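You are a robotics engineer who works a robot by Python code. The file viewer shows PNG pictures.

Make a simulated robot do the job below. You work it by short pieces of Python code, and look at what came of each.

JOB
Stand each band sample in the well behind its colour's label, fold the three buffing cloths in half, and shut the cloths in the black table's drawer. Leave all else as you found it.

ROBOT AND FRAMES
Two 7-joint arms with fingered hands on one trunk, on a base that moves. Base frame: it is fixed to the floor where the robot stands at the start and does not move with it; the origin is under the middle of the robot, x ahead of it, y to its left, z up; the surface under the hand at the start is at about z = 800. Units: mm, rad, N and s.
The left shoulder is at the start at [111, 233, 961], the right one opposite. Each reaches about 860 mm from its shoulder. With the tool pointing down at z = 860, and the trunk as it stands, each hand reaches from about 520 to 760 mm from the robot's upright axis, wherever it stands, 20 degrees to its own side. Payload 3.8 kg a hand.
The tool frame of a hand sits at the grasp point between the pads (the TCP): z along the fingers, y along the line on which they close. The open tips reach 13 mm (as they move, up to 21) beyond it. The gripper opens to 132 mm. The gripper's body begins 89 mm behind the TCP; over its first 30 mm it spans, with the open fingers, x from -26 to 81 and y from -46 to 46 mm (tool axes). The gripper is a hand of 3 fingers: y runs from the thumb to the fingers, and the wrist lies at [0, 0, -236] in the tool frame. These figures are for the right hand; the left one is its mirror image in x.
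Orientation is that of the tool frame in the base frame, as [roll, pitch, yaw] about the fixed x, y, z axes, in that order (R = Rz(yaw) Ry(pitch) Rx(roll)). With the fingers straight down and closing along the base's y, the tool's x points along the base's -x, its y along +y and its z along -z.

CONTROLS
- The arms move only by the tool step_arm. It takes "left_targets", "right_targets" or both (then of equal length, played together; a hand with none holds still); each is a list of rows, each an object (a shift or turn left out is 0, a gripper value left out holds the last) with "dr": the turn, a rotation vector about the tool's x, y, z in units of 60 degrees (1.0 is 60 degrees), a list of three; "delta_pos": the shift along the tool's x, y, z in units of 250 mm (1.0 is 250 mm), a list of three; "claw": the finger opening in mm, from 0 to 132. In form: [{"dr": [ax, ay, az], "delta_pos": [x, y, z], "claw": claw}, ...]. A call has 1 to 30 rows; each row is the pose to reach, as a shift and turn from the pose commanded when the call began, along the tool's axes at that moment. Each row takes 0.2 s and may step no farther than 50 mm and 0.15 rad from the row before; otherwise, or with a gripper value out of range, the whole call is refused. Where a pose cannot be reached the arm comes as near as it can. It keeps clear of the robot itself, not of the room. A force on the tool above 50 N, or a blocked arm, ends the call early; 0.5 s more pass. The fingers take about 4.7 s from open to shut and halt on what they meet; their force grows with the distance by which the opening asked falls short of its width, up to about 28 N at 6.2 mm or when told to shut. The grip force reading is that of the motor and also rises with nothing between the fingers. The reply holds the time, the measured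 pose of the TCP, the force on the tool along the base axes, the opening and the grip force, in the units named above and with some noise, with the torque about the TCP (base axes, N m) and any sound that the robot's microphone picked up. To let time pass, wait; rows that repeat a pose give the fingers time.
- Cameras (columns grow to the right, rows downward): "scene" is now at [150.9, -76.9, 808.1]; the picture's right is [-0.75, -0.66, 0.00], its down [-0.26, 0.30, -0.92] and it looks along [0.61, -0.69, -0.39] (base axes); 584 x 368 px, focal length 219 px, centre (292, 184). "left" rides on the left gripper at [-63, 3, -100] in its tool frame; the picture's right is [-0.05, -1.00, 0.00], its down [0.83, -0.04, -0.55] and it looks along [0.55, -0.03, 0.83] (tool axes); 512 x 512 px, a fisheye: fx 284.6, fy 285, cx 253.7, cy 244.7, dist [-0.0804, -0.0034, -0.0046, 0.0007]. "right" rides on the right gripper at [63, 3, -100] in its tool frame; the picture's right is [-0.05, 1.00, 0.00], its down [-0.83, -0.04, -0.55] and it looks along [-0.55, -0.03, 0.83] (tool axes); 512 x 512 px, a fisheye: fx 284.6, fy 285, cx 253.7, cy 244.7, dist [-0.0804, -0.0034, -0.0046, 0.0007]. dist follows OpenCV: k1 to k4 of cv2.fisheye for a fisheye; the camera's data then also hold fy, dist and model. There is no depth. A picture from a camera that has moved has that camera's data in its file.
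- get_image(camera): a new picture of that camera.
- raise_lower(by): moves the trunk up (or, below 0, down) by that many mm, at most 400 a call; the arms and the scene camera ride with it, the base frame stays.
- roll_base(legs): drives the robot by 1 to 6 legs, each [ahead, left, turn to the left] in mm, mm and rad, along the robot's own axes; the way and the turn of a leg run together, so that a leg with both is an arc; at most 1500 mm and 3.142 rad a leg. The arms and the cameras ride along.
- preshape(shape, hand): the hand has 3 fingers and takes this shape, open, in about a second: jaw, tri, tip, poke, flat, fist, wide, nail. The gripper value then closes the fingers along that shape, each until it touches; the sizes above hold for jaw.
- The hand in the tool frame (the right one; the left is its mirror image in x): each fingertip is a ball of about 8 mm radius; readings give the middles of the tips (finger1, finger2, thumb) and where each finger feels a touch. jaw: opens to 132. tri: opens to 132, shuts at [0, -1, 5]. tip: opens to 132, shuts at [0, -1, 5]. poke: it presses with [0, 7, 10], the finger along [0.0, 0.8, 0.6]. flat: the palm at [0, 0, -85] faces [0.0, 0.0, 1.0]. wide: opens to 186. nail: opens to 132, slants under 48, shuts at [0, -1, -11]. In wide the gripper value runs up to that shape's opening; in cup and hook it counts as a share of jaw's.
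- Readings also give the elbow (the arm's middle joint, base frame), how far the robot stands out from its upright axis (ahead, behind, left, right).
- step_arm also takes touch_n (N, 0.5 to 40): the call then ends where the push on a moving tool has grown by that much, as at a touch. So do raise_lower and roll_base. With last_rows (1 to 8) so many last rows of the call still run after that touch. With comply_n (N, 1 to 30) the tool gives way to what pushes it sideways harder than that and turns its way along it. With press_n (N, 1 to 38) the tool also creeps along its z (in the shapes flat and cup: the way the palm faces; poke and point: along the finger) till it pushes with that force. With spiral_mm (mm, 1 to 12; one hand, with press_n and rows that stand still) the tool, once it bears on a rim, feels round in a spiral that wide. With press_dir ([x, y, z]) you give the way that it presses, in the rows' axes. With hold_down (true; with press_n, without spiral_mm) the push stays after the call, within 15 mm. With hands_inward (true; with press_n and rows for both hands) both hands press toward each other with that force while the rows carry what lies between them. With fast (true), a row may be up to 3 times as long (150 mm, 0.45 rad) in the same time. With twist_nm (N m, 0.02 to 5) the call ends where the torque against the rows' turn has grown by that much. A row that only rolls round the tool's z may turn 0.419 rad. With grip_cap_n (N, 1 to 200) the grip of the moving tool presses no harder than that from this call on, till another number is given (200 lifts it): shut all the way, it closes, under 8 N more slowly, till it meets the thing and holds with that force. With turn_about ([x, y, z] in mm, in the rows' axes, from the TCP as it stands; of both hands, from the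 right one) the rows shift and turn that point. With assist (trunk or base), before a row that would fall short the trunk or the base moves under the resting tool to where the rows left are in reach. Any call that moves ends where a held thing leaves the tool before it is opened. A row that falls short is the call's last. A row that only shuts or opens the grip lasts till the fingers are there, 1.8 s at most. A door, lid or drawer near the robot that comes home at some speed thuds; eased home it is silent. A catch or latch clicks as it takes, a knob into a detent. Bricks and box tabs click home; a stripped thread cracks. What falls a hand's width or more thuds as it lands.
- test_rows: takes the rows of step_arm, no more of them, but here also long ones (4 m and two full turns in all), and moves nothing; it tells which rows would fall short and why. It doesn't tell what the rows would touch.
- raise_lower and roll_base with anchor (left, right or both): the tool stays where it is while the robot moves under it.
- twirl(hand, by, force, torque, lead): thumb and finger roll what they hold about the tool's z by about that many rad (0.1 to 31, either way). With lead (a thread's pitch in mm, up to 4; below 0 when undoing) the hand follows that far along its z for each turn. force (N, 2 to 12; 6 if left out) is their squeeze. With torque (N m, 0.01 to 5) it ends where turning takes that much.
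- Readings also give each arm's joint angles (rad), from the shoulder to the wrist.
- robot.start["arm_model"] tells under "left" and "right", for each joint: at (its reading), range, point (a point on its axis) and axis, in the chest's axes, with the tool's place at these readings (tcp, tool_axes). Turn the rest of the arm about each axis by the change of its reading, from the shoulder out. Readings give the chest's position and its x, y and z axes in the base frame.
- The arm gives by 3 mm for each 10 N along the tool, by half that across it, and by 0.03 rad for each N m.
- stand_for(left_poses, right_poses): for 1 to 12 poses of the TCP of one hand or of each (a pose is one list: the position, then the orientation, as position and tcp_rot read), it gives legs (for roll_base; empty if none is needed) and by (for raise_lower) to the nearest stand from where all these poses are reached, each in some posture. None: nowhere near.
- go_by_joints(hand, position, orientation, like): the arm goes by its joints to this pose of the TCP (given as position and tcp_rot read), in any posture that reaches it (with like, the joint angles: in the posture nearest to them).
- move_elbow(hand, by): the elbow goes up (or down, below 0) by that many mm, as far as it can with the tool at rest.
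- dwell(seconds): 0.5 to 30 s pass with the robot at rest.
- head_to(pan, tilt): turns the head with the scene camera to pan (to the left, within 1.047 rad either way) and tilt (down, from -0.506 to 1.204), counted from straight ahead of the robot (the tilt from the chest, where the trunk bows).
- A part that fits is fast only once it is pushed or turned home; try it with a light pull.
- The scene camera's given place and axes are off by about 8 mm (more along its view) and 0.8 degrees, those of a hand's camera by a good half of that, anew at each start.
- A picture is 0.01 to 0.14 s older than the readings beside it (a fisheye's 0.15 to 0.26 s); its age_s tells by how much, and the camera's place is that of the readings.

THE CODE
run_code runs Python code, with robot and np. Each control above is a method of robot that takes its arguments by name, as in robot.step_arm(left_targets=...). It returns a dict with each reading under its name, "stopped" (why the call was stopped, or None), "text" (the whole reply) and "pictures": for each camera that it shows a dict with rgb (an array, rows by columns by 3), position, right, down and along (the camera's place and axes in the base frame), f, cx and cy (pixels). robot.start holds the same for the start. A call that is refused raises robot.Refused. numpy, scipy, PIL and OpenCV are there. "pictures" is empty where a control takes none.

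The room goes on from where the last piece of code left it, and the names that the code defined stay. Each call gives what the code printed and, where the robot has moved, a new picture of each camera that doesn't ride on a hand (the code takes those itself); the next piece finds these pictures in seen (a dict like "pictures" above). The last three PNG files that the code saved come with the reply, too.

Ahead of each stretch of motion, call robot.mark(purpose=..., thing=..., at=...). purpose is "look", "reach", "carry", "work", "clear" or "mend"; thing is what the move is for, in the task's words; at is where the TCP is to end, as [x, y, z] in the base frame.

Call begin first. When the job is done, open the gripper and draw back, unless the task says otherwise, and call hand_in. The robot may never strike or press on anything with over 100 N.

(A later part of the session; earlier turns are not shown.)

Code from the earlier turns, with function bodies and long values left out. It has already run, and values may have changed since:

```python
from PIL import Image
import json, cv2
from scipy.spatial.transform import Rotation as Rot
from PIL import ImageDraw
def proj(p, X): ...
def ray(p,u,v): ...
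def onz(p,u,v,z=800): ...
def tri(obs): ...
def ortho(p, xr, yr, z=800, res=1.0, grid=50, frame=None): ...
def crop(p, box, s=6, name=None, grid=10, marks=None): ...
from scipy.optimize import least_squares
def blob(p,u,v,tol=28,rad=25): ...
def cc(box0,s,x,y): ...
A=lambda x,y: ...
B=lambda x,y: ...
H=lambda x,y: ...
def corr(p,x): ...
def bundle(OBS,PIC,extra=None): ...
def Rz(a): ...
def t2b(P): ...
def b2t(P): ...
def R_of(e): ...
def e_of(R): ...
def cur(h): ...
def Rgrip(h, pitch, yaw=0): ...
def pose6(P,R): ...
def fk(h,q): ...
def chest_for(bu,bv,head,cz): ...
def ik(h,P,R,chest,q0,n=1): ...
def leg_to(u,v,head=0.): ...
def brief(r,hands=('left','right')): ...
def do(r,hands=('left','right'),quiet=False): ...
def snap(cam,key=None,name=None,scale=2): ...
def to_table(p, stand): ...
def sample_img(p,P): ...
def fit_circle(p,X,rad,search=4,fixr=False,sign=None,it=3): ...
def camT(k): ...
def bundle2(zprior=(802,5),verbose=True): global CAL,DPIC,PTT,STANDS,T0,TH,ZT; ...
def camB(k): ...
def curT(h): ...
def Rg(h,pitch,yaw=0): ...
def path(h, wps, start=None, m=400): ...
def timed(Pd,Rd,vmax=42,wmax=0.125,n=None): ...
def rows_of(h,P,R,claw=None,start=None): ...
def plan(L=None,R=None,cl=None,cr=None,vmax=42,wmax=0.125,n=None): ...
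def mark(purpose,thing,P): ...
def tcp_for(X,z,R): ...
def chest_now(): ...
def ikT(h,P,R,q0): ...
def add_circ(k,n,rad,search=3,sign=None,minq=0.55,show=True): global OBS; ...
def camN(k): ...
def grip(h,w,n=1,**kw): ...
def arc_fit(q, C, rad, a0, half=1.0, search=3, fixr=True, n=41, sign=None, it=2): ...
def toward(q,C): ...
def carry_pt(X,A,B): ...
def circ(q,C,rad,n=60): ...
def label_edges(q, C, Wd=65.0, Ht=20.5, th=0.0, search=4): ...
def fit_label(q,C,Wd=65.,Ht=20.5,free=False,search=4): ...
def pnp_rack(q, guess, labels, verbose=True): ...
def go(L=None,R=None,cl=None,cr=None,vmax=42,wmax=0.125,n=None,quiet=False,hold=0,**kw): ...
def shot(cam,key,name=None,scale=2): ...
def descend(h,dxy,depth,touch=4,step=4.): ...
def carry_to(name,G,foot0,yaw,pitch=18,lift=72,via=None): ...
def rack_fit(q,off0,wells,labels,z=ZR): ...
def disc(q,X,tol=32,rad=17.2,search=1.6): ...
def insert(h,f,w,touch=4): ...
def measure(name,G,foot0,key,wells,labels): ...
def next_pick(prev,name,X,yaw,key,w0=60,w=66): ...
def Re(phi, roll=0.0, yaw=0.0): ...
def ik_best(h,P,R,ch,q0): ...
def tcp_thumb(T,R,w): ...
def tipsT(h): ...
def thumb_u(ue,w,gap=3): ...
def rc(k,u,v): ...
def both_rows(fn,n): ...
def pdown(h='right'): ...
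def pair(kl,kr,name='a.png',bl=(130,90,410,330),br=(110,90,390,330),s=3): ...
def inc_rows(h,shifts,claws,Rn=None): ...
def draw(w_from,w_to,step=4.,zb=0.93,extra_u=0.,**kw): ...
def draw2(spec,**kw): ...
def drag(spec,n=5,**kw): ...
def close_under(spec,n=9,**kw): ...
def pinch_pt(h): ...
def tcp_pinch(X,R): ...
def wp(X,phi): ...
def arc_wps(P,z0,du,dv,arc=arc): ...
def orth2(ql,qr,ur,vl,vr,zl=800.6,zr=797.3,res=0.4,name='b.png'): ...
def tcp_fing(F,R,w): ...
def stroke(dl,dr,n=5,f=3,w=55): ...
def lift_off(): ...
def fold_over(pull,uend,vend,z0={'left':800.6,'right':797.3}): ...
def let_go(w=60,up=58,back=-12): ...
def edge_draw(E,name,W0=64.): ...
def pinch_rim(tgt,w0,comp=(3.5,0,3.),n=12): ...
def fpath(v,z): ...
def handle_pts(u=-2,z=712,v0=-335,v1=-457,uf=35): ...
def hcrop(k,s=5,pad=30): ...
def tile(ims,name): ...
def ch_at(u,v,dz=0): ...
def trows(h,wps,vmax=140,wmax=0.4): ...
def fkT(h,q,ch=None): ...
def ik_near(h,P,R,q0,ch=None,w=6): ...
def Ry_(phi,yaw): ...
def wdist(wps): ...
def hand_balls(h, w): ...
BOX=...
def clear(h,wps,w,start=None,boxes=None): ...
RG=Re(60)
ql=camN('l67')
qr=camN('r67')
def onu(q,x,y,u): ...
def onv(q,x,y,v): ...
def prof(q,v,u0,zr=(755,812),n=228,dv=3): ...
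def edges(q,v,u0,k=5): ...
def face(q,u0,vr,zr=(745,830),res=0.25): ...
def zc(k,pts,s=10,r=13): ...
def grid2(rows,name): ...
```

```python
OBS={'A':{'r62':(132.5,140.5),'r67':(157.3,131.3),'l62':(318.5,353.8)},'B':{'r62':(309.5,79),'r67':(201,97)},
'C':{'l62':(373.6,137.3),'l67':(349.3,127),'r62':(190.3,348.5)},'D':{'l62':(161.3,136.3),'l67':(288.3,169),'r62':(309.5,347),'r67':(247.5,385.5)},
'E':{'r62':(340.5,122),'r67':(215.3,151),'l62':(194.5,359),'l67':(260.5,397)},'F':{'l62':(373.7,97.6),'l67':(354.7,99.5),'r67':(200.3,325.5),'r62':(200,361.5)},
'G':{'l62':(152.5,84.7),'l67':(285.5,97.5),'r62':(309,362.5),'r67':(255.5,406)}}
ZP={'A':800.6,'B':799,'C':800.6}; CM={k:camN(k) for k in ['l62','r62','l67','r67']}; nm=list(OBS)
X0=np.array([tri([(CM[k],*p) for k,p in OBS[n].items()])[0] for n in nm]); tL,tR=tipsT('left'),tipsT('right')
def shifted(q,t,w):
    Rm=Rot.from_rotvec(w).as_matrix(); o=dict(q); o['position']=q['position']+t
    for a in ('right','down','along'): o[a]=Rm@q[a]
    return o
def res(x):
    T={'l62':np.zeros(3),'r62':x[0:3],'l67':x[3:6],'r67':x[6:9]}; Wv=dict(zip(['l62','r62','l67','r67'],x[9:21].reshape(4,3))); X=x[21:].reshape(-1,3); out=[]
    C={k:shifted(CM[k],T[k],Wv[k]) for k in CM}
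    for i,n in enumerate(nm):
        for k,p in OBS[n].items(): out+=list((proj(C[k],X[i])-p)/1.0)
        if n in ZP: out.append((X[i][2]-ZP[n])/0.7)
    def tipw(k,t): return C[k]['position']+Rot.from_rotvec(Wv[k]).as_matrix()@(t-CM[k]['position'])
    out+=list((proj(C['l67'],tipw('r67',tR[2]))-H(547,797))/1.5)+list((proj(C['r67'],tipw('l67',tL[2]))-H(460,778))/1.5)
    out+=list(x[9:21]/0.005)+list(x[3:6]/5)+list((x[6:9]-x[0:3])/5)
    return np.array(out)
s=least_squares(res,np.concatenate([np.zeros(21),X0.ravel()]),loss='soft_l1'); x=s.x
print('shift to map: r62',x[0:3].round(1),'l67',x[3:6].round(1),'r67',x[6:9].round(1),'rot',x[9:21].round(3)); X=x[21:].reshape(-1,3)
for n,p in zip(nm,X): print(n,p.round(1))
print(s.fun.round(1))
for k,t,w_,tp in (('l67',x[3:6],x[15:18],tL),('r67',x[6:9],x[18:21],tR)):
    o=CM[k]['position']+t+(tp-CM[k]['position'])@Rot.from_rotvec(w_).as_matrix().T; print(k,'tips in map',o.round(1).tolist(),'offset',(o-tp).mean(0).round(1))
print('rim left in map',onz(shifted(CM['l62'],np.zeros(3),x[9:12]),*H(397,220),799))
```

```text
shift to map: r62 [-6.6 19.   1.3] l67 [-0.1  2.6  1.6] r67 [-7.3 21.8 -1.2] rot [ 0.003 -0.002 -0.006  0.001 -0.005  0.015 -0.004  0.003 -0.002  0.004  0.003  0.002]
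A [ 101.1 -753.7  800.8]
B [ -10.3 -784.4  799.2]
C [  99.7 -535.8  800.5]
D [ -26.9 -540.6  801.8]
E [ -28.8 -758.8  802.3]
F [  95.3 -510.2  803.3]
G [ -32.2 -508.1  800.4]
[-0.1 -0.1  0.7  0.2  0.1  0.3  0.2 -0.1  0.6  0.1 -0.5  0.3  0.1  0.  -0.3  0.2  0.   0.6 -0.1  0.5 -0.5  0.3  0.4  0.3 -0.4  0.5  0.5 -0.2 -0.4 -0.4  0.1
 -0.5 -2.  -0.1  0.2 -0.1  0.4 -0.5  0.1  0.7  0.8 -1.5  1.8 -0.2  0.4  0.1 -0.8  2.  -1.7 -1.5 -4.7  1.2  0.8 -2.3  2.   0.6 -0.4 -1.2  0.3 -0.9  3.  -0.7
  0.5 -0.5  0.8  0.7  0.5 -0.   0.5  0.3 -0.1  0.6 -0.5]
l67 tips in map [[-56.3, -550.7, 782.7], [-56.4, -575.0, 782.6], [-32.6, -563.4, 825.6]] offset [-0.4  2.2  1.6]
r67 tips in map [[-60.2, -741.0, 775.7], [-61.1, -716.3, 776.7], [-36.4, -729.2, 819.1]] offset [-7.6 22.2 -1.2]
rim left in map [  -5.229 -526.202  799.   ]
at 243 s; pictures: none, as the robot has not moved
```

```python
def crease_rows(h,ue,v,zt,R,w0=32,zlow=-19,gap0=11.5,gap1=10.5,zend=-2.5,n1=5,n2=8):
    P0,R0=curT(h); A=tcp_fing([ue-gap0,v,zt+zlow],R,w0); Ps=[];ws=[]
    for s in [0.12,0.38,0.68,0.9,1.0][:n1]: Ps.append(P0+(A-P0)*s); ws.append(w0)
    for s in np.arange(1,n2+1)/n2:
        w=w0*(1-s); Ps.append(tcp_fing([ue-gap0+(gap1*-1+gap0)*s,v,zt+zlow+(zend-zlow)*s],R,w)); ws.append(w)
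    Ps+=[Ps[-1]]*2; ws+=[0,0]
    return rows_of(h,np.array(Ps),[R]*len(Ps),ws),Ps[-1]
rl,El=crease_rows('left',-5.3,-565.5,799.0,RG); rr,Er=crease_rows('right',-1.8,-756,801.8,RG); print(El,Er)
t=robot.test_rows(left_targets=rl,right_targets=rr)['text']; print(t)
if 'fall short' not in t:
    mark('reach','pink buffing cloth',El)
    r=do(robot.step_arm(left_targets=rl,right_targets=rr)); print(r['left_fingertips'],r['right_fingertips'],r.get('left_touch'),r.get('right_touch')); print(tipsT('left'),tipsT('right'))
    ql=shot('left','l68','b.png'); qr=shot('right','r68','c.png')
```

```text
[ -16.13  -565.5    805.928] [ -12.63  -756.     808.728]
every row is in reach
left fingertips at the last pose, as now bent (base frame): [[158.0, -546.0, 783.0], [152.0, -569.0, 783.0], [178.0, -564.0, 826.0]]
right fingertips at the last pose, as now bent (base frame): [[105.0, -754.0, 785.0], [110.0, -731.0, 786.0], [131.0, -749.0, 828.0]]
t 247.0 stopped: None
  left T [ -15.  -566.4  808.7] rot [-2.084 -0.002 -1.848] F [1.7, -2.2, 3.2] M [-0.08, 0.02, -0.22] w 3.2 gf 28.2 q [ 1.24  0.77 -1.03  1.94  0.02 -1.38 -1.75] el [-319. -283.  921.]
  right T [ -12.2 -755.3  809.3] rot [-2.091 -0.005 -1.845] F [-0.6, 2.8, 0.1] M [-0.03, -0.07, -0.02] w 5.8 gf 11.4 q [ 2.06  0.77 -2.05  1.91 -2.83  1.25  2.21] el [-246. -978. 1123.]
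  >> left joints allow a turn about the tool's z of: [2.618, -3.491]
  >> right joints allow a turn about the tool's z of: [0.873, -5.76]
[[-11.3, 7.3, 3.5], [12.0, 6.6, 4.0], [0.1, -6.1, 2.1]] [[11.5, 7.0, 3.3], [-11.7, 8.6, 3.8], [0.3, -5.7, 2.1]] None None
[[ -15.476 -555.117  800.599]
 [ -14.819 -578.42   801.01 ]
 [ -10.176 -566.52   812.983]] [[ -12.797 -766.819  801.643]
 [ -13.107 -743.627  799.89 ]
 [  -7.5   -755.573  813.204]]
at 247 s; pictures: scene, b.png, c.png
```

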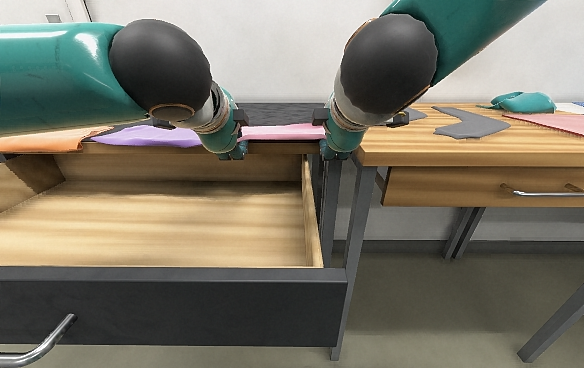

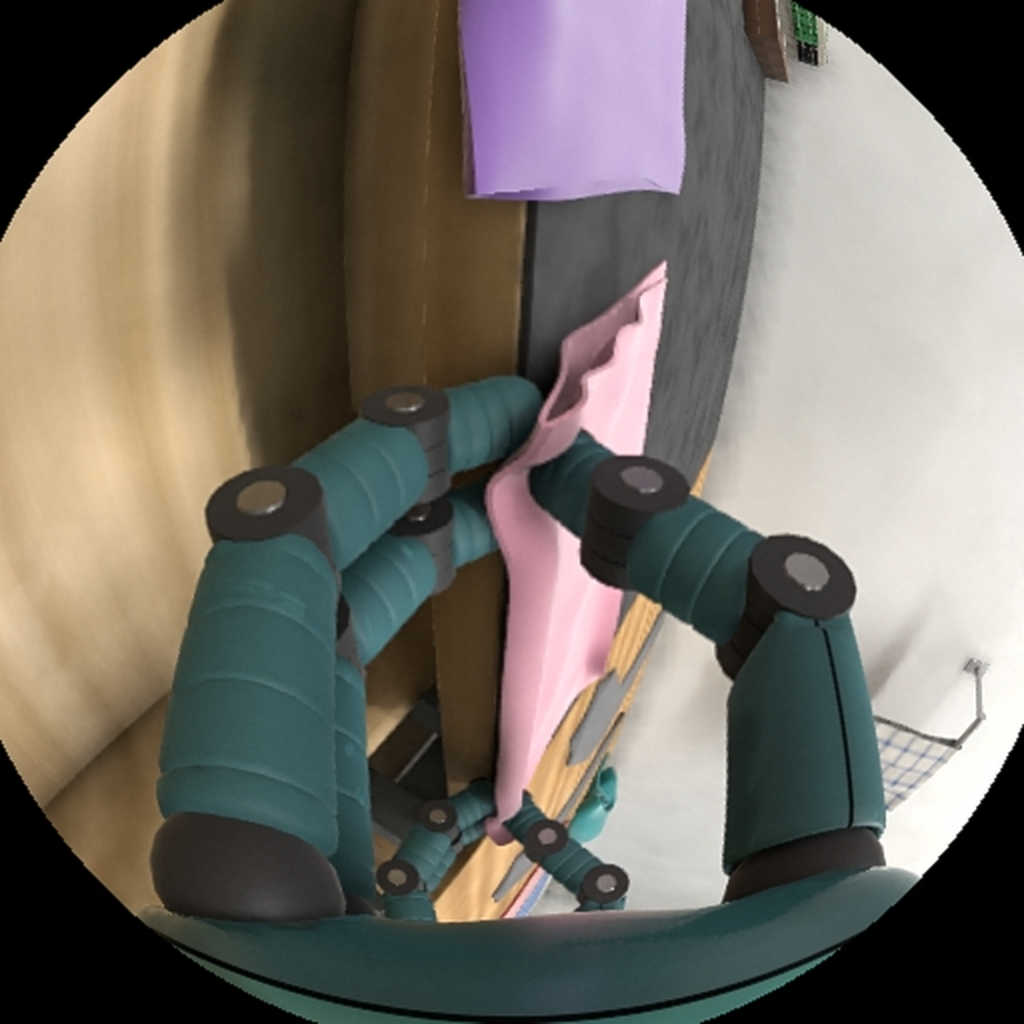

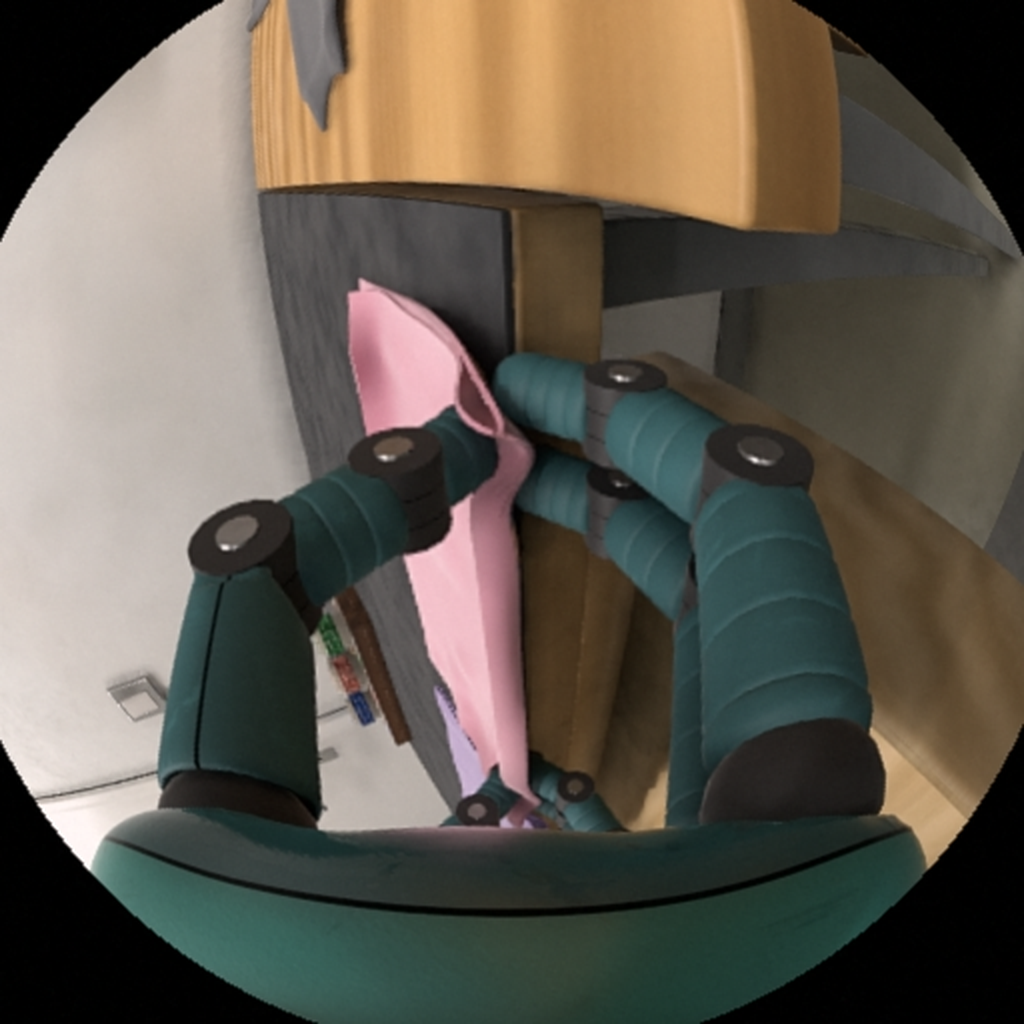

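```python
def both(rel,inw=3.):
    # rel: list of ((du,dv,dz),phi) from the hands' present places; hands come inw mm inward each
    Pl,_=curT('left'); Pr,_=curT('right')
    return [(Pl+np.array(d_)+[0,-inw,0],Re(p)) for d_,p in rel],[(Pr+np.array(d_)+[0,inw,0],Re(p)) for d_,p in rel]
wl,wr=both([((-4,0,20),58),((-30,0,68),50),((-62,8,94),42),((-72,60,82),37),((-58,97,20),33)],3.)
print(clear('left',wl,0),clear('right',wr,0))
a=plan(L=wl,R=wr,cl=0,cr=0,vmax=22); print(len(a['left_targets'])); t=robot.test_rows(**a)['text']; print(t)
if 'fall short' not in t:
    mark('carry','pink buffing cloth',[-175,-472,692])
    r=do(robot.step_arm(**a)); r=do(robot.dwell(seconds=0.5),quiet=True)
    ql=shot('left','l69','b.png'); qr=shot('right','r69','c.png')
```

```text
{'slab': (3, [-15.0, -566.0, 809.0], 7)} {'slab': (3, [-12.0, -755.0, 809.0], 7), 'wood': (38, [-12.0, -755.0, 809.0], 4)}
14
every row is in reach
left fingertips at the last pose, as now bent (base frame): [[130.0, -441.0, 820.0], [125.0, -464.0, 820.0], [137.0, -455.0, 828.0]]
right fingertips at the last pose, as now bent (base frame): [[78.0, -643.0, 822.0], [84.0, -620.0, 821.0], [91.0, -634.0, 831.0]]
t 250.3 stopped: None
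  left T [ -74.  -471.6  827. ] rot [-2.572  0.    -1.84 ] F [-0.2, -0.7, 0.0] M [-0.09, 0.07, -0.1] w 3.2 gf 27.6 q [ 1.21  1.02 -0.71  2.07  0.76 -1.55 -2.03] el [-342. -215.  969.]
  right T [ -70.9 -656.   829.4] rot [-2.564 -0.002 -1.84 ] F [0.0, 1.9, -0.1] M [-0.07, -0.07, -0.02] w 1.8 gf 28.1 q [ 2.27  0.61 -1.9   1.78 -2.01  1.08  1.85] el [-245. -909. 1180.]
  >> left joints allow a turn about the tool's z of: [1.222, -5.411]
  >> right joints allow a turn about the tool's z of: [1.92, -5.061]
at 252 s; pictures: scene, b.png, c.png
```

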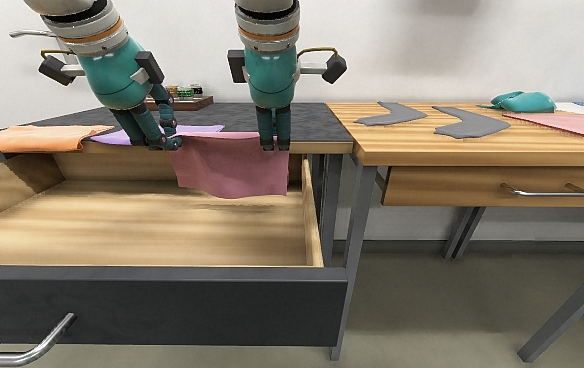

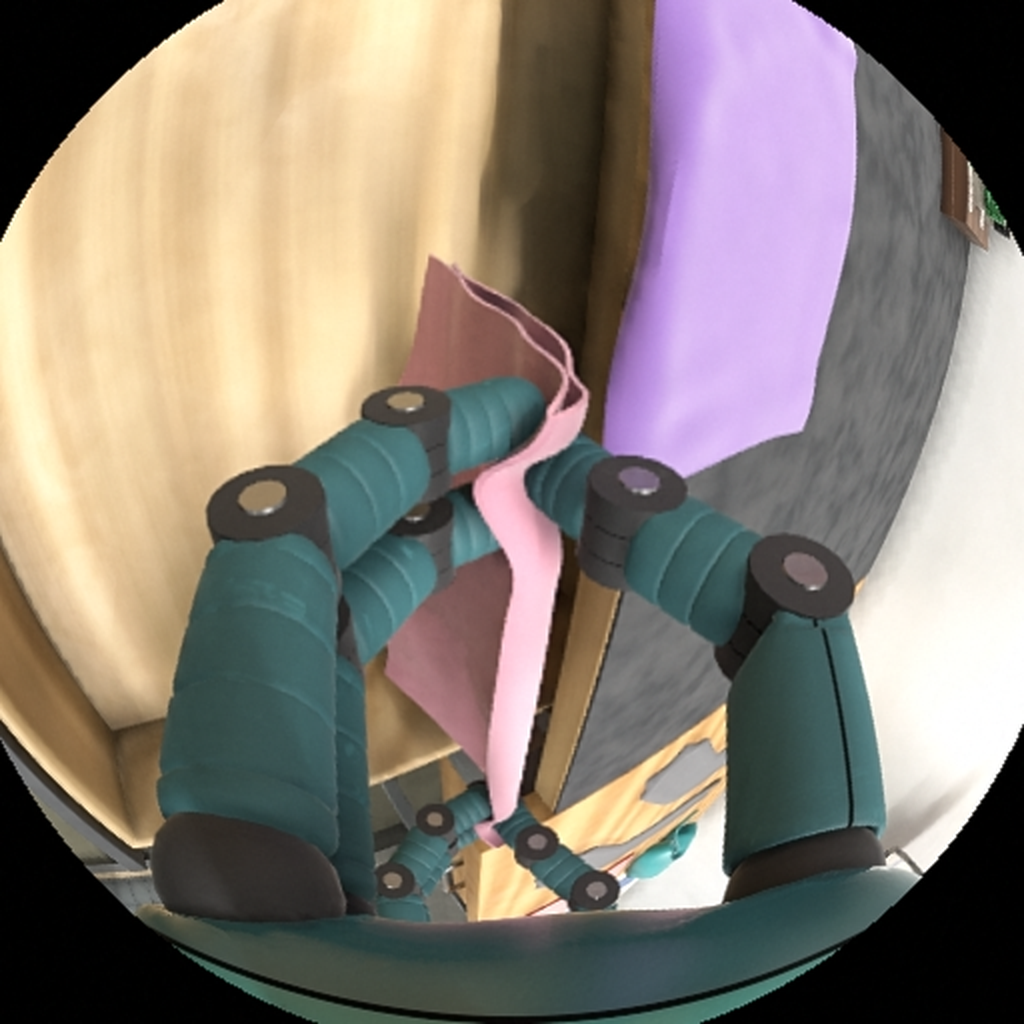

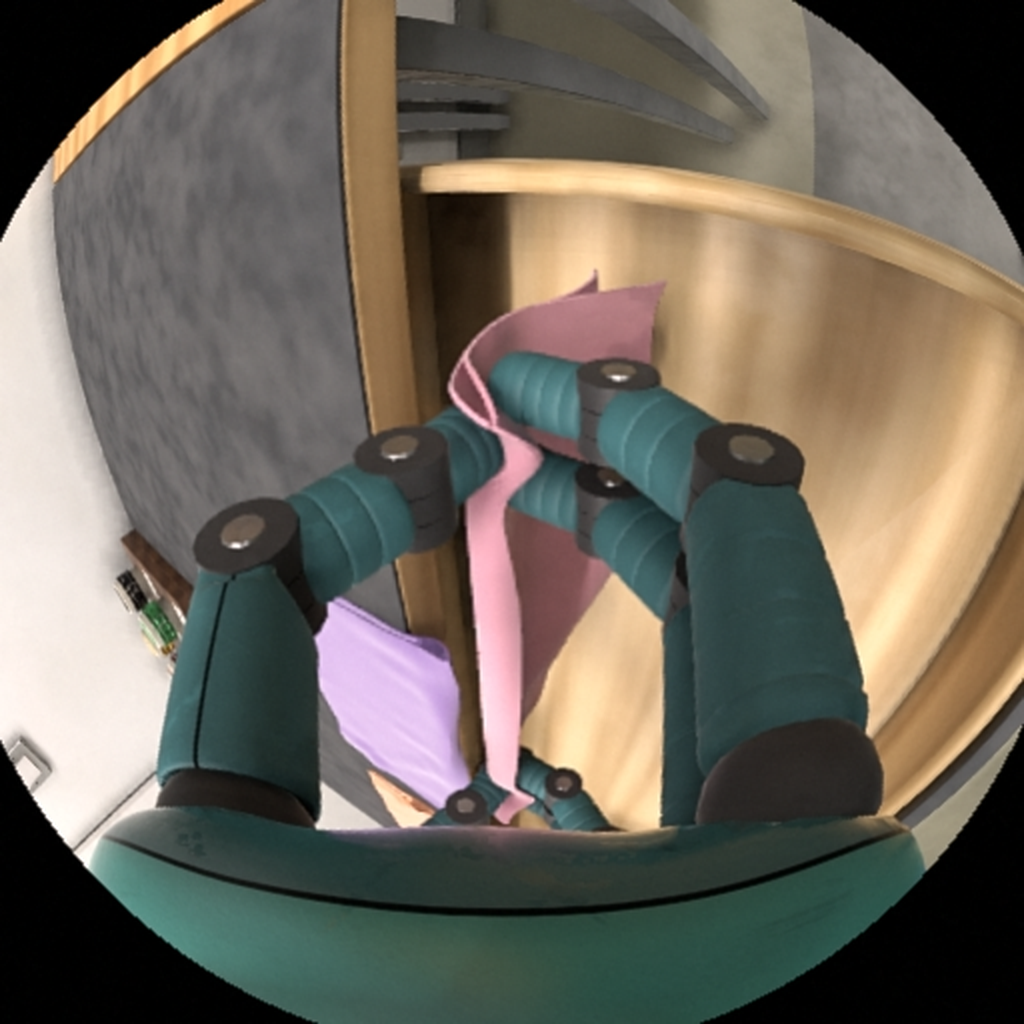

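```python
OL=np.array([-0.4,2.2,1.6]); OR=np.array([-7.6,22.2,-1.2]); z3=np.zeros(3)
ql=shifted(camN('l69'),OL,z3); qr=shifted(camN('r69'),OR,z3); qs=shot('scene','s69')
print(ql['position'],qr['position'])
print('tail right corner',tri([(qr,*H(666,283)),(ql,*H(386,671))]),tri([(qr,*H(666,283)),(qs,287,194)]))
print('tail left corner',tri([(ql,*H(431,256)),(qs,178,186)]))
for z in (745,750,755): print('wall top inner',z,onz(qr,*H(520,194),z).round(1),onz(qr,*H(900,262),z).round(1),'L',onz(ql,*H(160,842),z).round(1))
for z in (668,672,676): print('floor front right corner',z,onz(ql,*H(113,731),z).round(1),'front edge L',onz(ql,*H(10,545),z).round(1),'front edge R',onz(qr,*H(1000,520),z).round(1),onz(qr,*H(868,705),z).round(1))
tile([crop(ql,(0,250,130,450),4,None,10),crop(qr,(400,100,512,440),3,None,20)],'a.png')
```

```text
[-132.361 -407.36   903.954] [-138.131 -696.275  913.71 ]
tail right corner (array([ -81.812, -650.707,  721.47 ]), [1.4959739612355005, 1.4959739612355611]) (array([ -80.888, -656.264,  718.894]), [6.145500471446577, 6.145500471446628])
tail left corner (array([ -45.292, -445.975,  714.853]), [0.15444241110201756, 0.15444241110215856])
wall top inner 745 [ -35.3 -682.9  745. ] [-161.9 -680.5  745. ] L [-271.  -719.1  745. ]
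wall top inner 750 [ -38.4 -683.3  750. ] [-161.2 -681.   750. ] L [-266.6 -709.3  750. ]
wall top inner 755 [ -41.4 -683.7  755. ] [-160.5 -681.4  755. ] L [-262.3 -699.5  755. ]
floor front right corner 668 [-277.2 -692.7  668. ] front edge L [-267.2 -537.2  668. ] front edge R [-264.4 -571.3  668. ] [-243.7 -413.5  668. ]
floor front right corner 672 [-274.7 -687.8  672. ] front edge L [-264.9 -535.   672. ] front edge R [-262.3 -573.4  672. ] [-242.  -418.1  672. ]
floor front right corner 676 [-272.3 -683.   676. ] front edge L [-262.7 -532.8  676. ] front edge R [-260.2 -575.4  676. ] [-240.3 -422.7  676. ]
(856, 1020)
at 252 s; pictures: a.png
```

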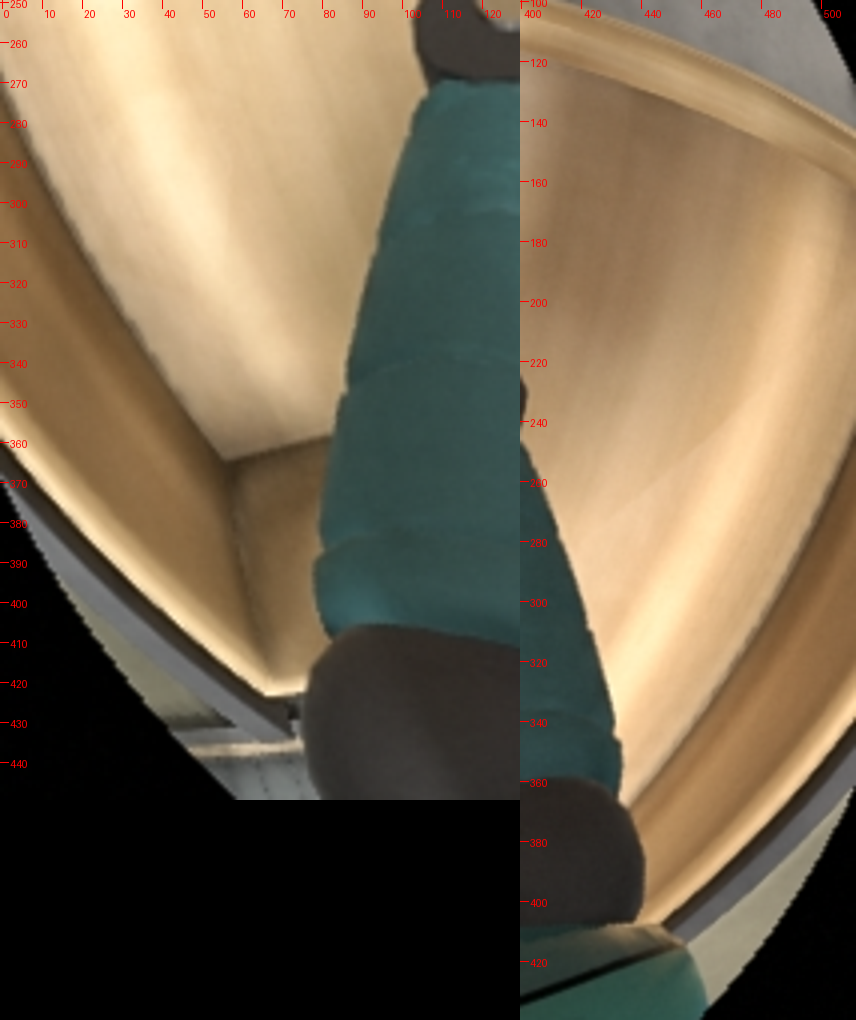

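```python
q66=shifted(camN('r66'),np.array([-6.6,19,1.3]),z3); l67=shifted(camN('l67'),OL,z3); r67=shifted(camN('r67'),OR,z3)
def linedist(q,px,A,B):
    dd=ray(q,*px); n=np.cross(dd,B-A); n/=np.linalg.norm(n); return n@(A-q['position'])
def ptres(q,px,X): return list(proj(q,X)-px)
def resb(x):
    zf,zw,vr,vl,uf,ub,yw=x; Rw=Rz(yw); c=np.array([0,-390,0.]); P=lambda u,v,z: Rw@(np.array([u,v,z])-c)+c
    o=ptres(ql,(56.5,364.5),P(uf,vr,zf))+ptres(ql,(65.5,421.5),P(uf,vr,zw))+ptres(q66,(317.5,398.5),P(uf,vl,zf))+ptres(q66,(427,203),P(uf,vr,zw))+ptres(qr,(443,408),P(uf,vl,zw))
    for px in [(5,275),(30,325)]: o.append(linedist(ql,px,P(uf,vr,zf),P(uf,vl,zf)))
    for px in [(510,250),(470,327),(436,370)]: o.append(linedist(qr,px,P(uf,vr,zf),P(uf,vl,zf)))
    for px in [(260,97),(450,131)]: o.append(linedist(qr,px,P(uf,vr,zw),P(ub,vr,zw)))
    o.append(linedist(q66,(200,196),P(uf,vr,zw),P(ub,vr,zw))); o.append(linedist(q66,(230,401),P(uf,vl,zf),P(ub,vl,zf)))
    o.append(linedist(l67,H(100,760),P(uf,vr,zf),P(ub,vr,zf))); o.append(linedist(l67,H(420,700),P(uf,vr,zw),P(ub,vr,zw)))
    o+=[0.5*a for a in ptres(qs,(65,181),P(ub,vl,zf))+ptres(qs,(301.5,182),P(ub,vr,zf))]
    return np.array(o)
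s=least_squares(resb,[676,758,-682,-100,-265,70,0.],loss='soft_l1'); print(s.x.round(3)); print(s.fun.round(1))
```

```text
[ 674.807  758.632 -689.126 -112.098 -264.743   49.128   -0.026]
[ -0.9  -0.5   1.8  -2.8   3.8  -1.   -2.    0.5 -85.7  53.4  -3.5  -1.9   0.3   1.3  -0.2   4.4   3.5  -3.1   0.1   0.2  -0.1  -0.   -0.2  -1.1   0.2]
at 252 s; pictures: none, as the robot has not moved
```

```python
BOX.update({'fwall':([-277,-703,660],[-265,-95,759]),'front':([-295,-728,658],[-277,-62,766]),'rwall':([-265,-696,660],[80,-683,759]),'lwall':([-265,-108,660],[80,-95,759]),'floor':([-265,-703,660],[80,-85,676])})
OFF={'left':-OL,'right':-OR}
def lay_wps(zend=694,uend=-184,lead=8):
    pts=[(-65,808,32,1),(-69,793,31,1),(-84,777,29,.8),(-108,755,26,.5),(-138,727,22,.2),(uend+18,zend+10,18,0),(uend,zend,15,0)]
    vl=curT('left')[0][1]; vr=curT('right')[0][1]
    return [(np.array([u-OL[0],vl,z-OL[2]]),Re(p)) for u,z,p,k in pts],[(np.array([u+lead*k-OR[0],vr,z-OR[2]]),Re(p)) for u,z,p,k in pts]
wl,wr=lay_wps(); print(clear('left',wl,0),clear('right',wr,0))
a=plan(L=wl,R=wr,cl=0,cr=0,vmax=14); print(len(a['left_targets'])); t=robot.test_rows(**a)['text']; print(t)
if 'fall short' not in t:
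    r=do(robot.step_arm(**a)); r=do(robot.dwell(seconds=0.5),quiet=True)
    ql=shot('left','l70','b.png'); qr=shot('right','r70','c.png')
```

```text
{'front': (24, [-184.0, -472.0, 692.0], 6), 'fwall': (16, [-184.0, -472.0, 692.0], 6), 'floor': (3, [-184.0, -472.0, 692.0], 0)} {'slab': (34, [-53.0, -656.0, 795.0], 16), 'front': (24, [-176.0, -656.0, 695.0], 6), 'fwall': (16, [-176.0, -656.0, 695.0], 6), 'rwall': (25, [-116.0, -656.0, 739.0], 4), 'floor': (3, [-176.0, -656.0, 695.0], 0)}
17
every row is in reach
left fingertips at the last pose, as now bent (base frame): [[24.0, -411.0, 688.0], [17.0, -434.0, 687.0], [30.0, -426.0, 692.0]]
right fingertips at the last pose, as now bent (base frame): [[-26.0, -614.0, 689.0], [-19.0, -591.0, 689.0], [-12.0, -605.0, 694.0]]
t 255.7 stopped: None
  left T [-183.8 -471.8  692.4] rot [-2.878  0.004 -1.842] F [-0.1, -1.3, 0.3] M [-0.03, 0.06, -0.03] w 3.2 gf 28.1 q [ 0.99  0.98 -0.83  2.1   0.78 -1.53 -1.97] el [-385. -208.  919.]
  right T [-176.3 -655.3  695.5] rot [-2.878 -0.002 -1.84 ] F [0.4, 2.0, -0.3] M [-0.08, -0.05, 0.0] w 1.4 gf 27.8 q [ 2.03  0.51 -1.93  1.78 -1.96  1.01  1.88] el [-234. -897. 1098.]
  >> left joints allow a turn about the tool's z of: [1.222, -4.712]
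  >> right joints allow a turn about the tool's z of: [1.92, -5.061]
at 256 s; pictures: scene, b.png, c.png
```

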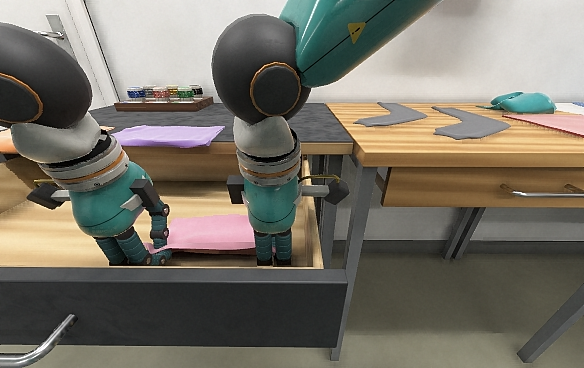

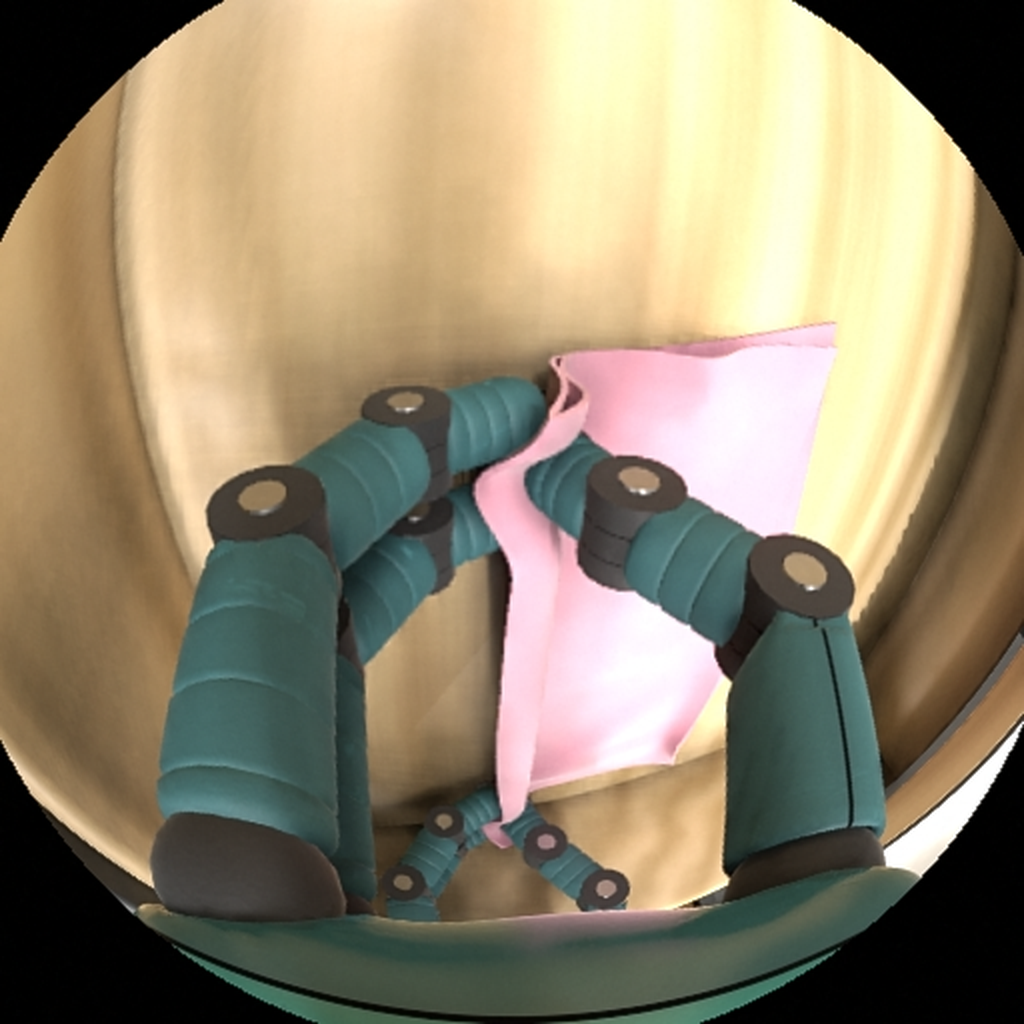

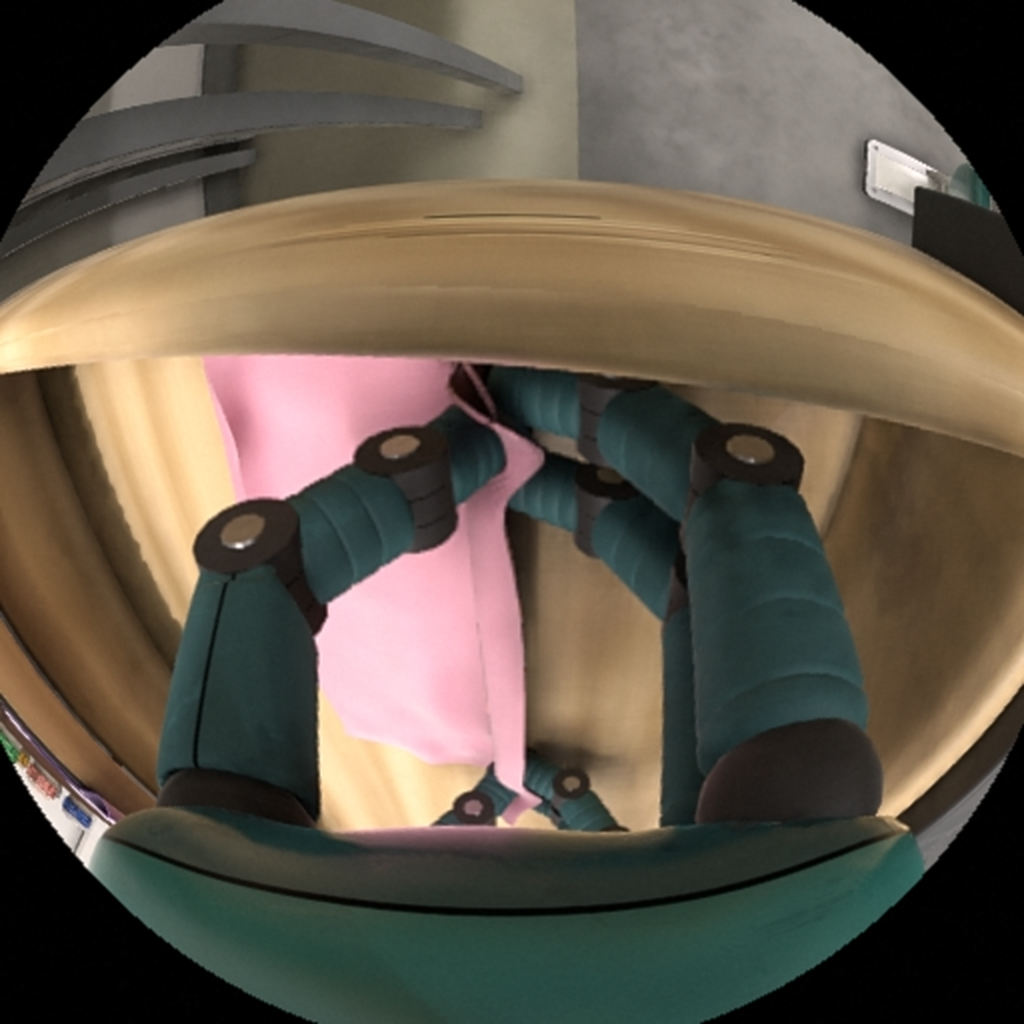

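```python
ql=shifted(camN('l70'),OL,z3); qr=shifted(camN('r70'),OR,z3); print(ql['position'],qr['position'])
print('far left corner',onz(ql,*H(835,323),676),onz(ql,*H(836,347),679),'far right',onz(ql,*H(673,764),677),'bend',onz(ql,*H(562,355),678), onz(qr,*H(492,763),678))
print('crease tip L',tri([(ql,*H(585,400)),(qr,*H(510,820))]),'crease tip R',tri([(ql,*H(505,845)),(qr,*H(452,385))]))
print('front floor edge',onz(ql,*H(118,150),675),onz(ql,*H(160,500),675),onz(qr,*H(860,440),675))
print(tipsT('left')+OL,tipsT('right')+OR)
ortho(ql,(-280,0),(-700,-400),677,0.35,20).save('a.png')
```

```text
[-216.539 -407.798  783.49 ] [-214.762 -696.28   793.84 ]
far left corner [ -90.791 -439.248  676.   ] [ -91.451 -445.63   679.   ] far right [ -85.758 -675.942  677.   ] bend [-175.466 -449.518  678.   ] [-165.837 -460.295  678.   ]
crease tip L (array([-179.831, -448.68 ,  701.748]), [0.06291563367991018, 0.06291563367982848]) crease tip R (array([-183.677, -655.981,  705.176]), [3.8785695469572006, 3.8785695469571415])
front floor edge [-267.844 -392.713  675.   ] [-270.347 -475.851  675.   ] [-269.888 -637.848  675.   ]
[[-189.886 -458.306  689.337]
 [-189.659 -481.903  688.471]
 [-179.228 -469.613  693.202]] [[-189.817 -645.37   689.213]
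 [-190.28  -621.473  688.333]
 [-178.853 -634.329  694.126]]
at 256 s; pictures: a.png
```

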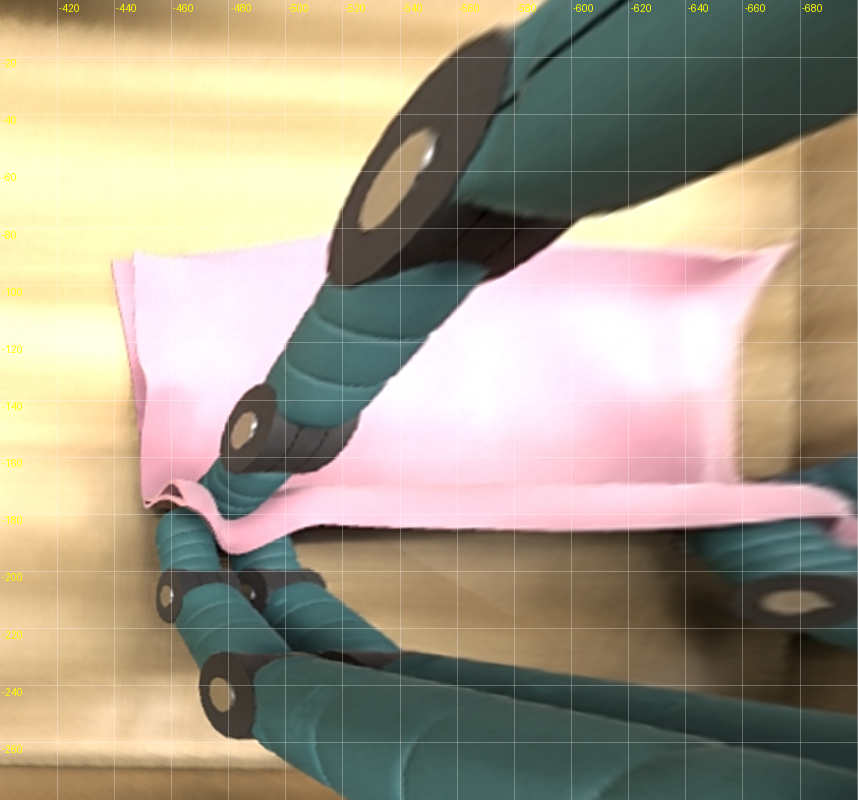

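```python
def drop_crease():
    seq=[(-2,1,5),(-4,2,10),(-6,4,15),(-8,8,20),(-9,14,22),(-9,24,22),(-8,40,22),(-4,62,26),(3,88,30),(12,110,32),(18,122,32)]
    sh=[[u,0,z] for u,z,w in seq]; ws=[w for u,z,w in seq]
    return do(robot.step_arm(left_targets=inc_rows('left',sh,ws),right_targets=inc_rows('right',sh,ws)))
mark('clear','pink buffing cloth',curT('left')[0]+[18,0,122])
r=drop_crease(); r=do(robot.dwell(seconds=0.5),quiet=True)
ql=shot('left','l71','b.png'); qr=shot('right','r71','c.png')
```

```text
t 258.7 stopped: None
  left T [-165.7 -471.2  814.3] rot [-2.878  0.002 -1.84 ] F [0.1, 0.2, 0.0] M [-0.03, 0.04, -0.03] w 29.9 gf 0.0 q [ 1.19  1.04 -0.66  2.18  1.06 -1.75 -1.96] el [-349. -208.  971.]
  right T [-158.1 -656.7  817.5] rot [-2.88   0.003 -1.843] F [-0.2, 0.3, -0.5] M [-0.05, -0.06, 0.0] w 30.6 gf 0.2 q [ 2.24  0.66 -1.81  1.86 -1.69  1.11  1.72] el [-245. -924. 1179.]
  >> left joints allow a turn about the tool's z of: [1.047, -5.061]
  >> right joints allow a turn about the tool's z of: [1.222, -4.712]
at 259 s; pictures: scene, b.png, c.png
```

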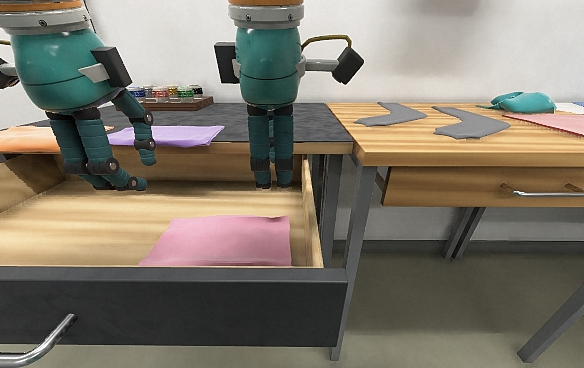

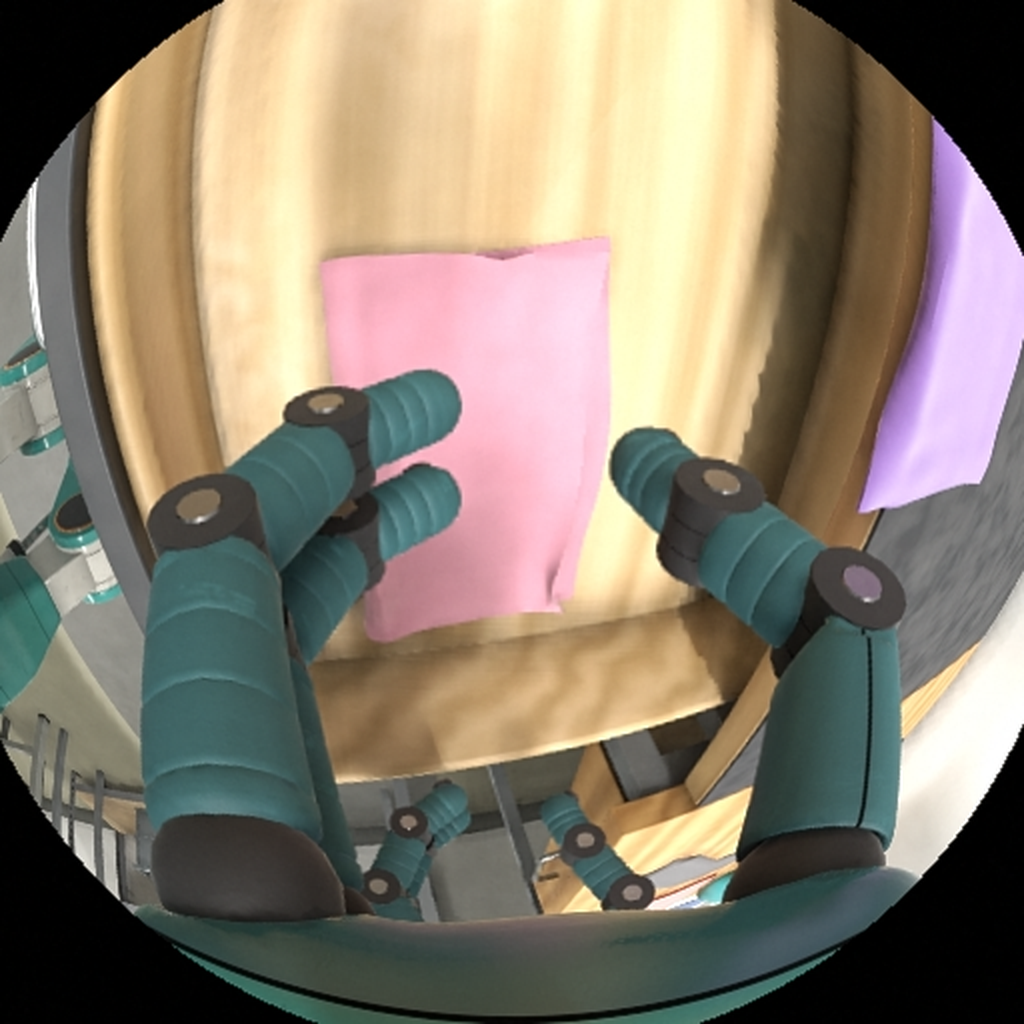

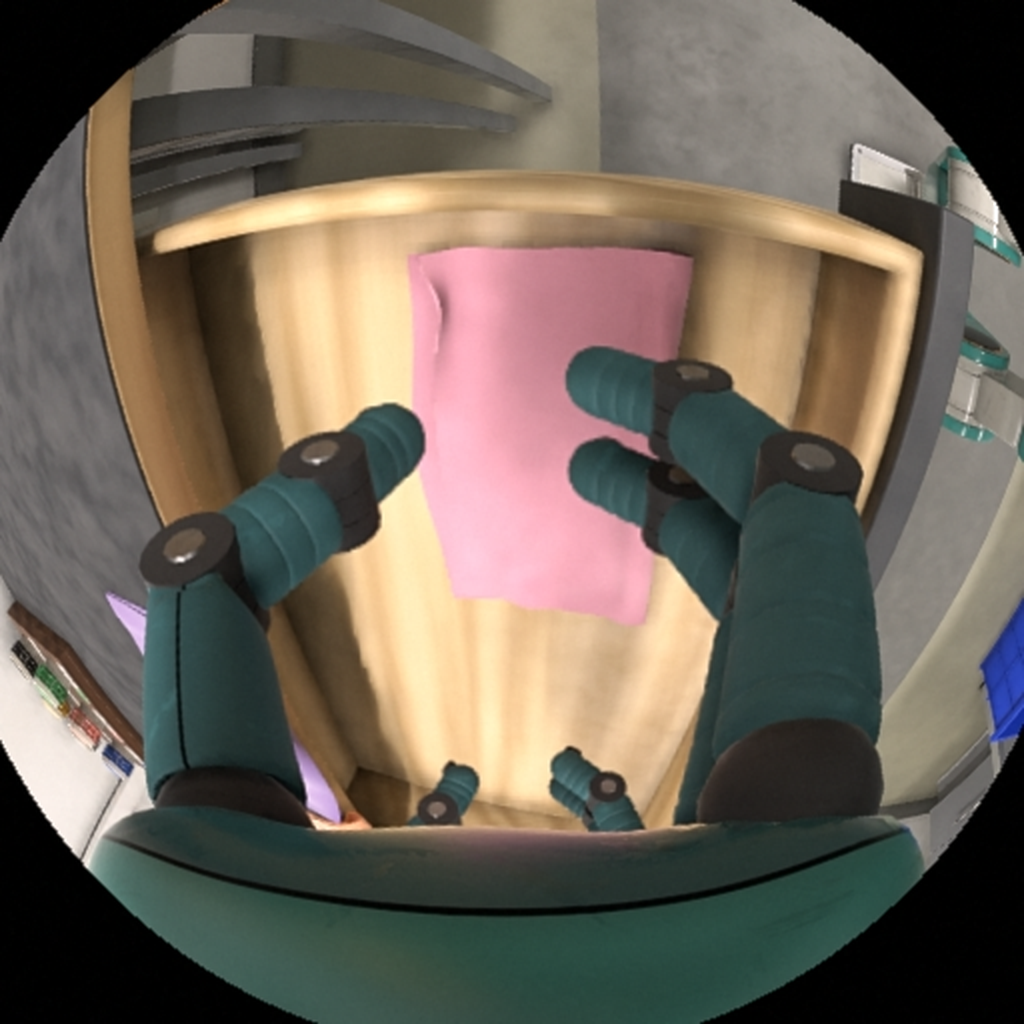

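```python
def cyc(vg,vl,phi=60):
    return [([-47,vg,804],Re(phi)),([-16,vg,806],Re(phi)),([-45,vg,877],Re(50)),([-77,vg,903],Re(42)),([-73,vl,829],Re(33)),([-108,vl,755],Re(26)),([-184,vl,696],Re(15)),([-166,vl,816],Re(15))]
for vb in (-400,-330,-270):
    s_=vb+663
    for h,a,b,c,d_ in (('left',-314,-314,-60,-150),('right',-508,-508,-252,-342)):
        wps=cyc(a-s_,b-s_)+cyc(c-s_,d_-s_)
        rows=trows(h,wps,70,0.2)
        print(vb,h,len(rows),robot.test_rows(**{h+'_targets':rows[:30]})['text'].split('\n')[0][:250])
```

```text
-400 left 27 left hand would fall short: row 7, 8, 9, 13 (row 7: the arm would meet the other arm; short by 60.0 mm and 0.157 rad; another posture of the arm reaches the last pose; with assist the robot looks for a place from which the rows are in reach)
-400 right 27 right hand would fall short: row 17, 18, 19, 20, 21 (row 17: the arm would meet the other arm; short by 4.0 mm and 0.017 rad; another posture of the arm reaches the last pose; with assist the robot looks for a place from which the rows are in reach)
-330 left 27 left hand would fall short: row 3, 4, 5, 6, 7, 8, 9, 10, 11, 12, 13, 14 (row 3: the arm would meet the other arm; short by 9.0 mm and 0.035 rad; another posture of the arm reaches the last pose; with assist the robot looks for a place from which the 
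-330 right 28 right hand would fall short: row 5 (row 5: joint 5 at its end (1 is at the shoulder); short by 16.0 mm and 0.07 rad; another posture of the arm reaches the last pose; with assist the robot looks for a place from which the rows are in reach)
-270 left 28 left hand would fall short: row 3, 4, 5, 6, 7, 8, 9, 10, 11, 12, 13, 14, 15, 16 (row 3: the arm would meet the other arm; short by 24.0 mm and 0.052 rad; another posture of the arm reaches the last pose; with assist the robot looks for a place from w
-270 right 28 right hand would fall short: row 5, 6 (row 5: joint 5 at its end (1 is at the shoulder); short by 7.0 mm and 0.017 rad; another posture of the arm reaches the last pose; with assist the robot looks for a place from which the rows are in reach)
at 259 s; pictures: scene
```

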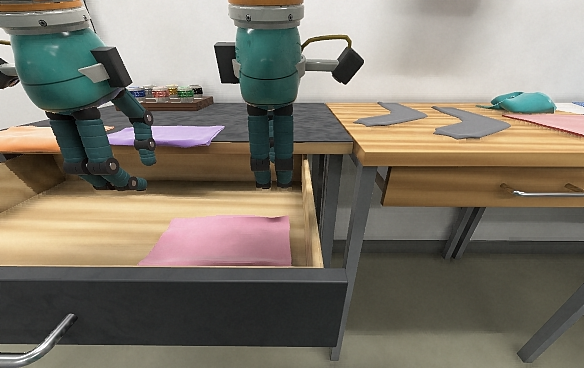

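```python
def test2(wl,wr,vmax=70,wmax=0.2):
    a=plan(L=wl,R=wr,vmax=vmax,wmax=wmax); a={k:v[:30] for k,v in a.items()}
    t=robot.test_rows(**a)['text']; return len(a['left_targets']),[l[:210] for l in t.split('\n') if 'fingertips' not in l]
for phi in (60,52):
  for vb in (-400,-330,-270):
    s_=vb+663
    wl=[([-110,-314-s_,815],Re(35))]+cyc(-314-s_,-314-s_,phi)+cyc(-60-s_,-150-s_,phi); wr=[([-110,-508-s_,815],Re(35))]+cyc(-508-s_,-508-s_,phi)+cyc(-252-s_,-342-s_,phi)
    print(phi,vb,test2(wl,wr))
```

```text
60 -400 (28, ['every row is in reach'])
60 -330 (29, ['right hand would fall short: row 6, 7 (row 6: joint 5 at its end (1 is at the shoulder); short by 10.0 mm and 0.07 rad; another posture of the arm reaches the last pose; with assist the robot looks for a place '])
60 -270 (29, ['right hand would fall short: row 7 (row 7: joint 5 at its end (1 is at the shoulder); short by 32.0 mm and 0.157 rad; another posture of the arm reaches the last pose; with assist the robot looks for a place fr'])
52 -400 (27, ['every row is in reach'])
52 -330 (28, ['every row is in reach'])
52 -270 (28, ['every row is in reach'])
at 259 s; pictures: scene
```

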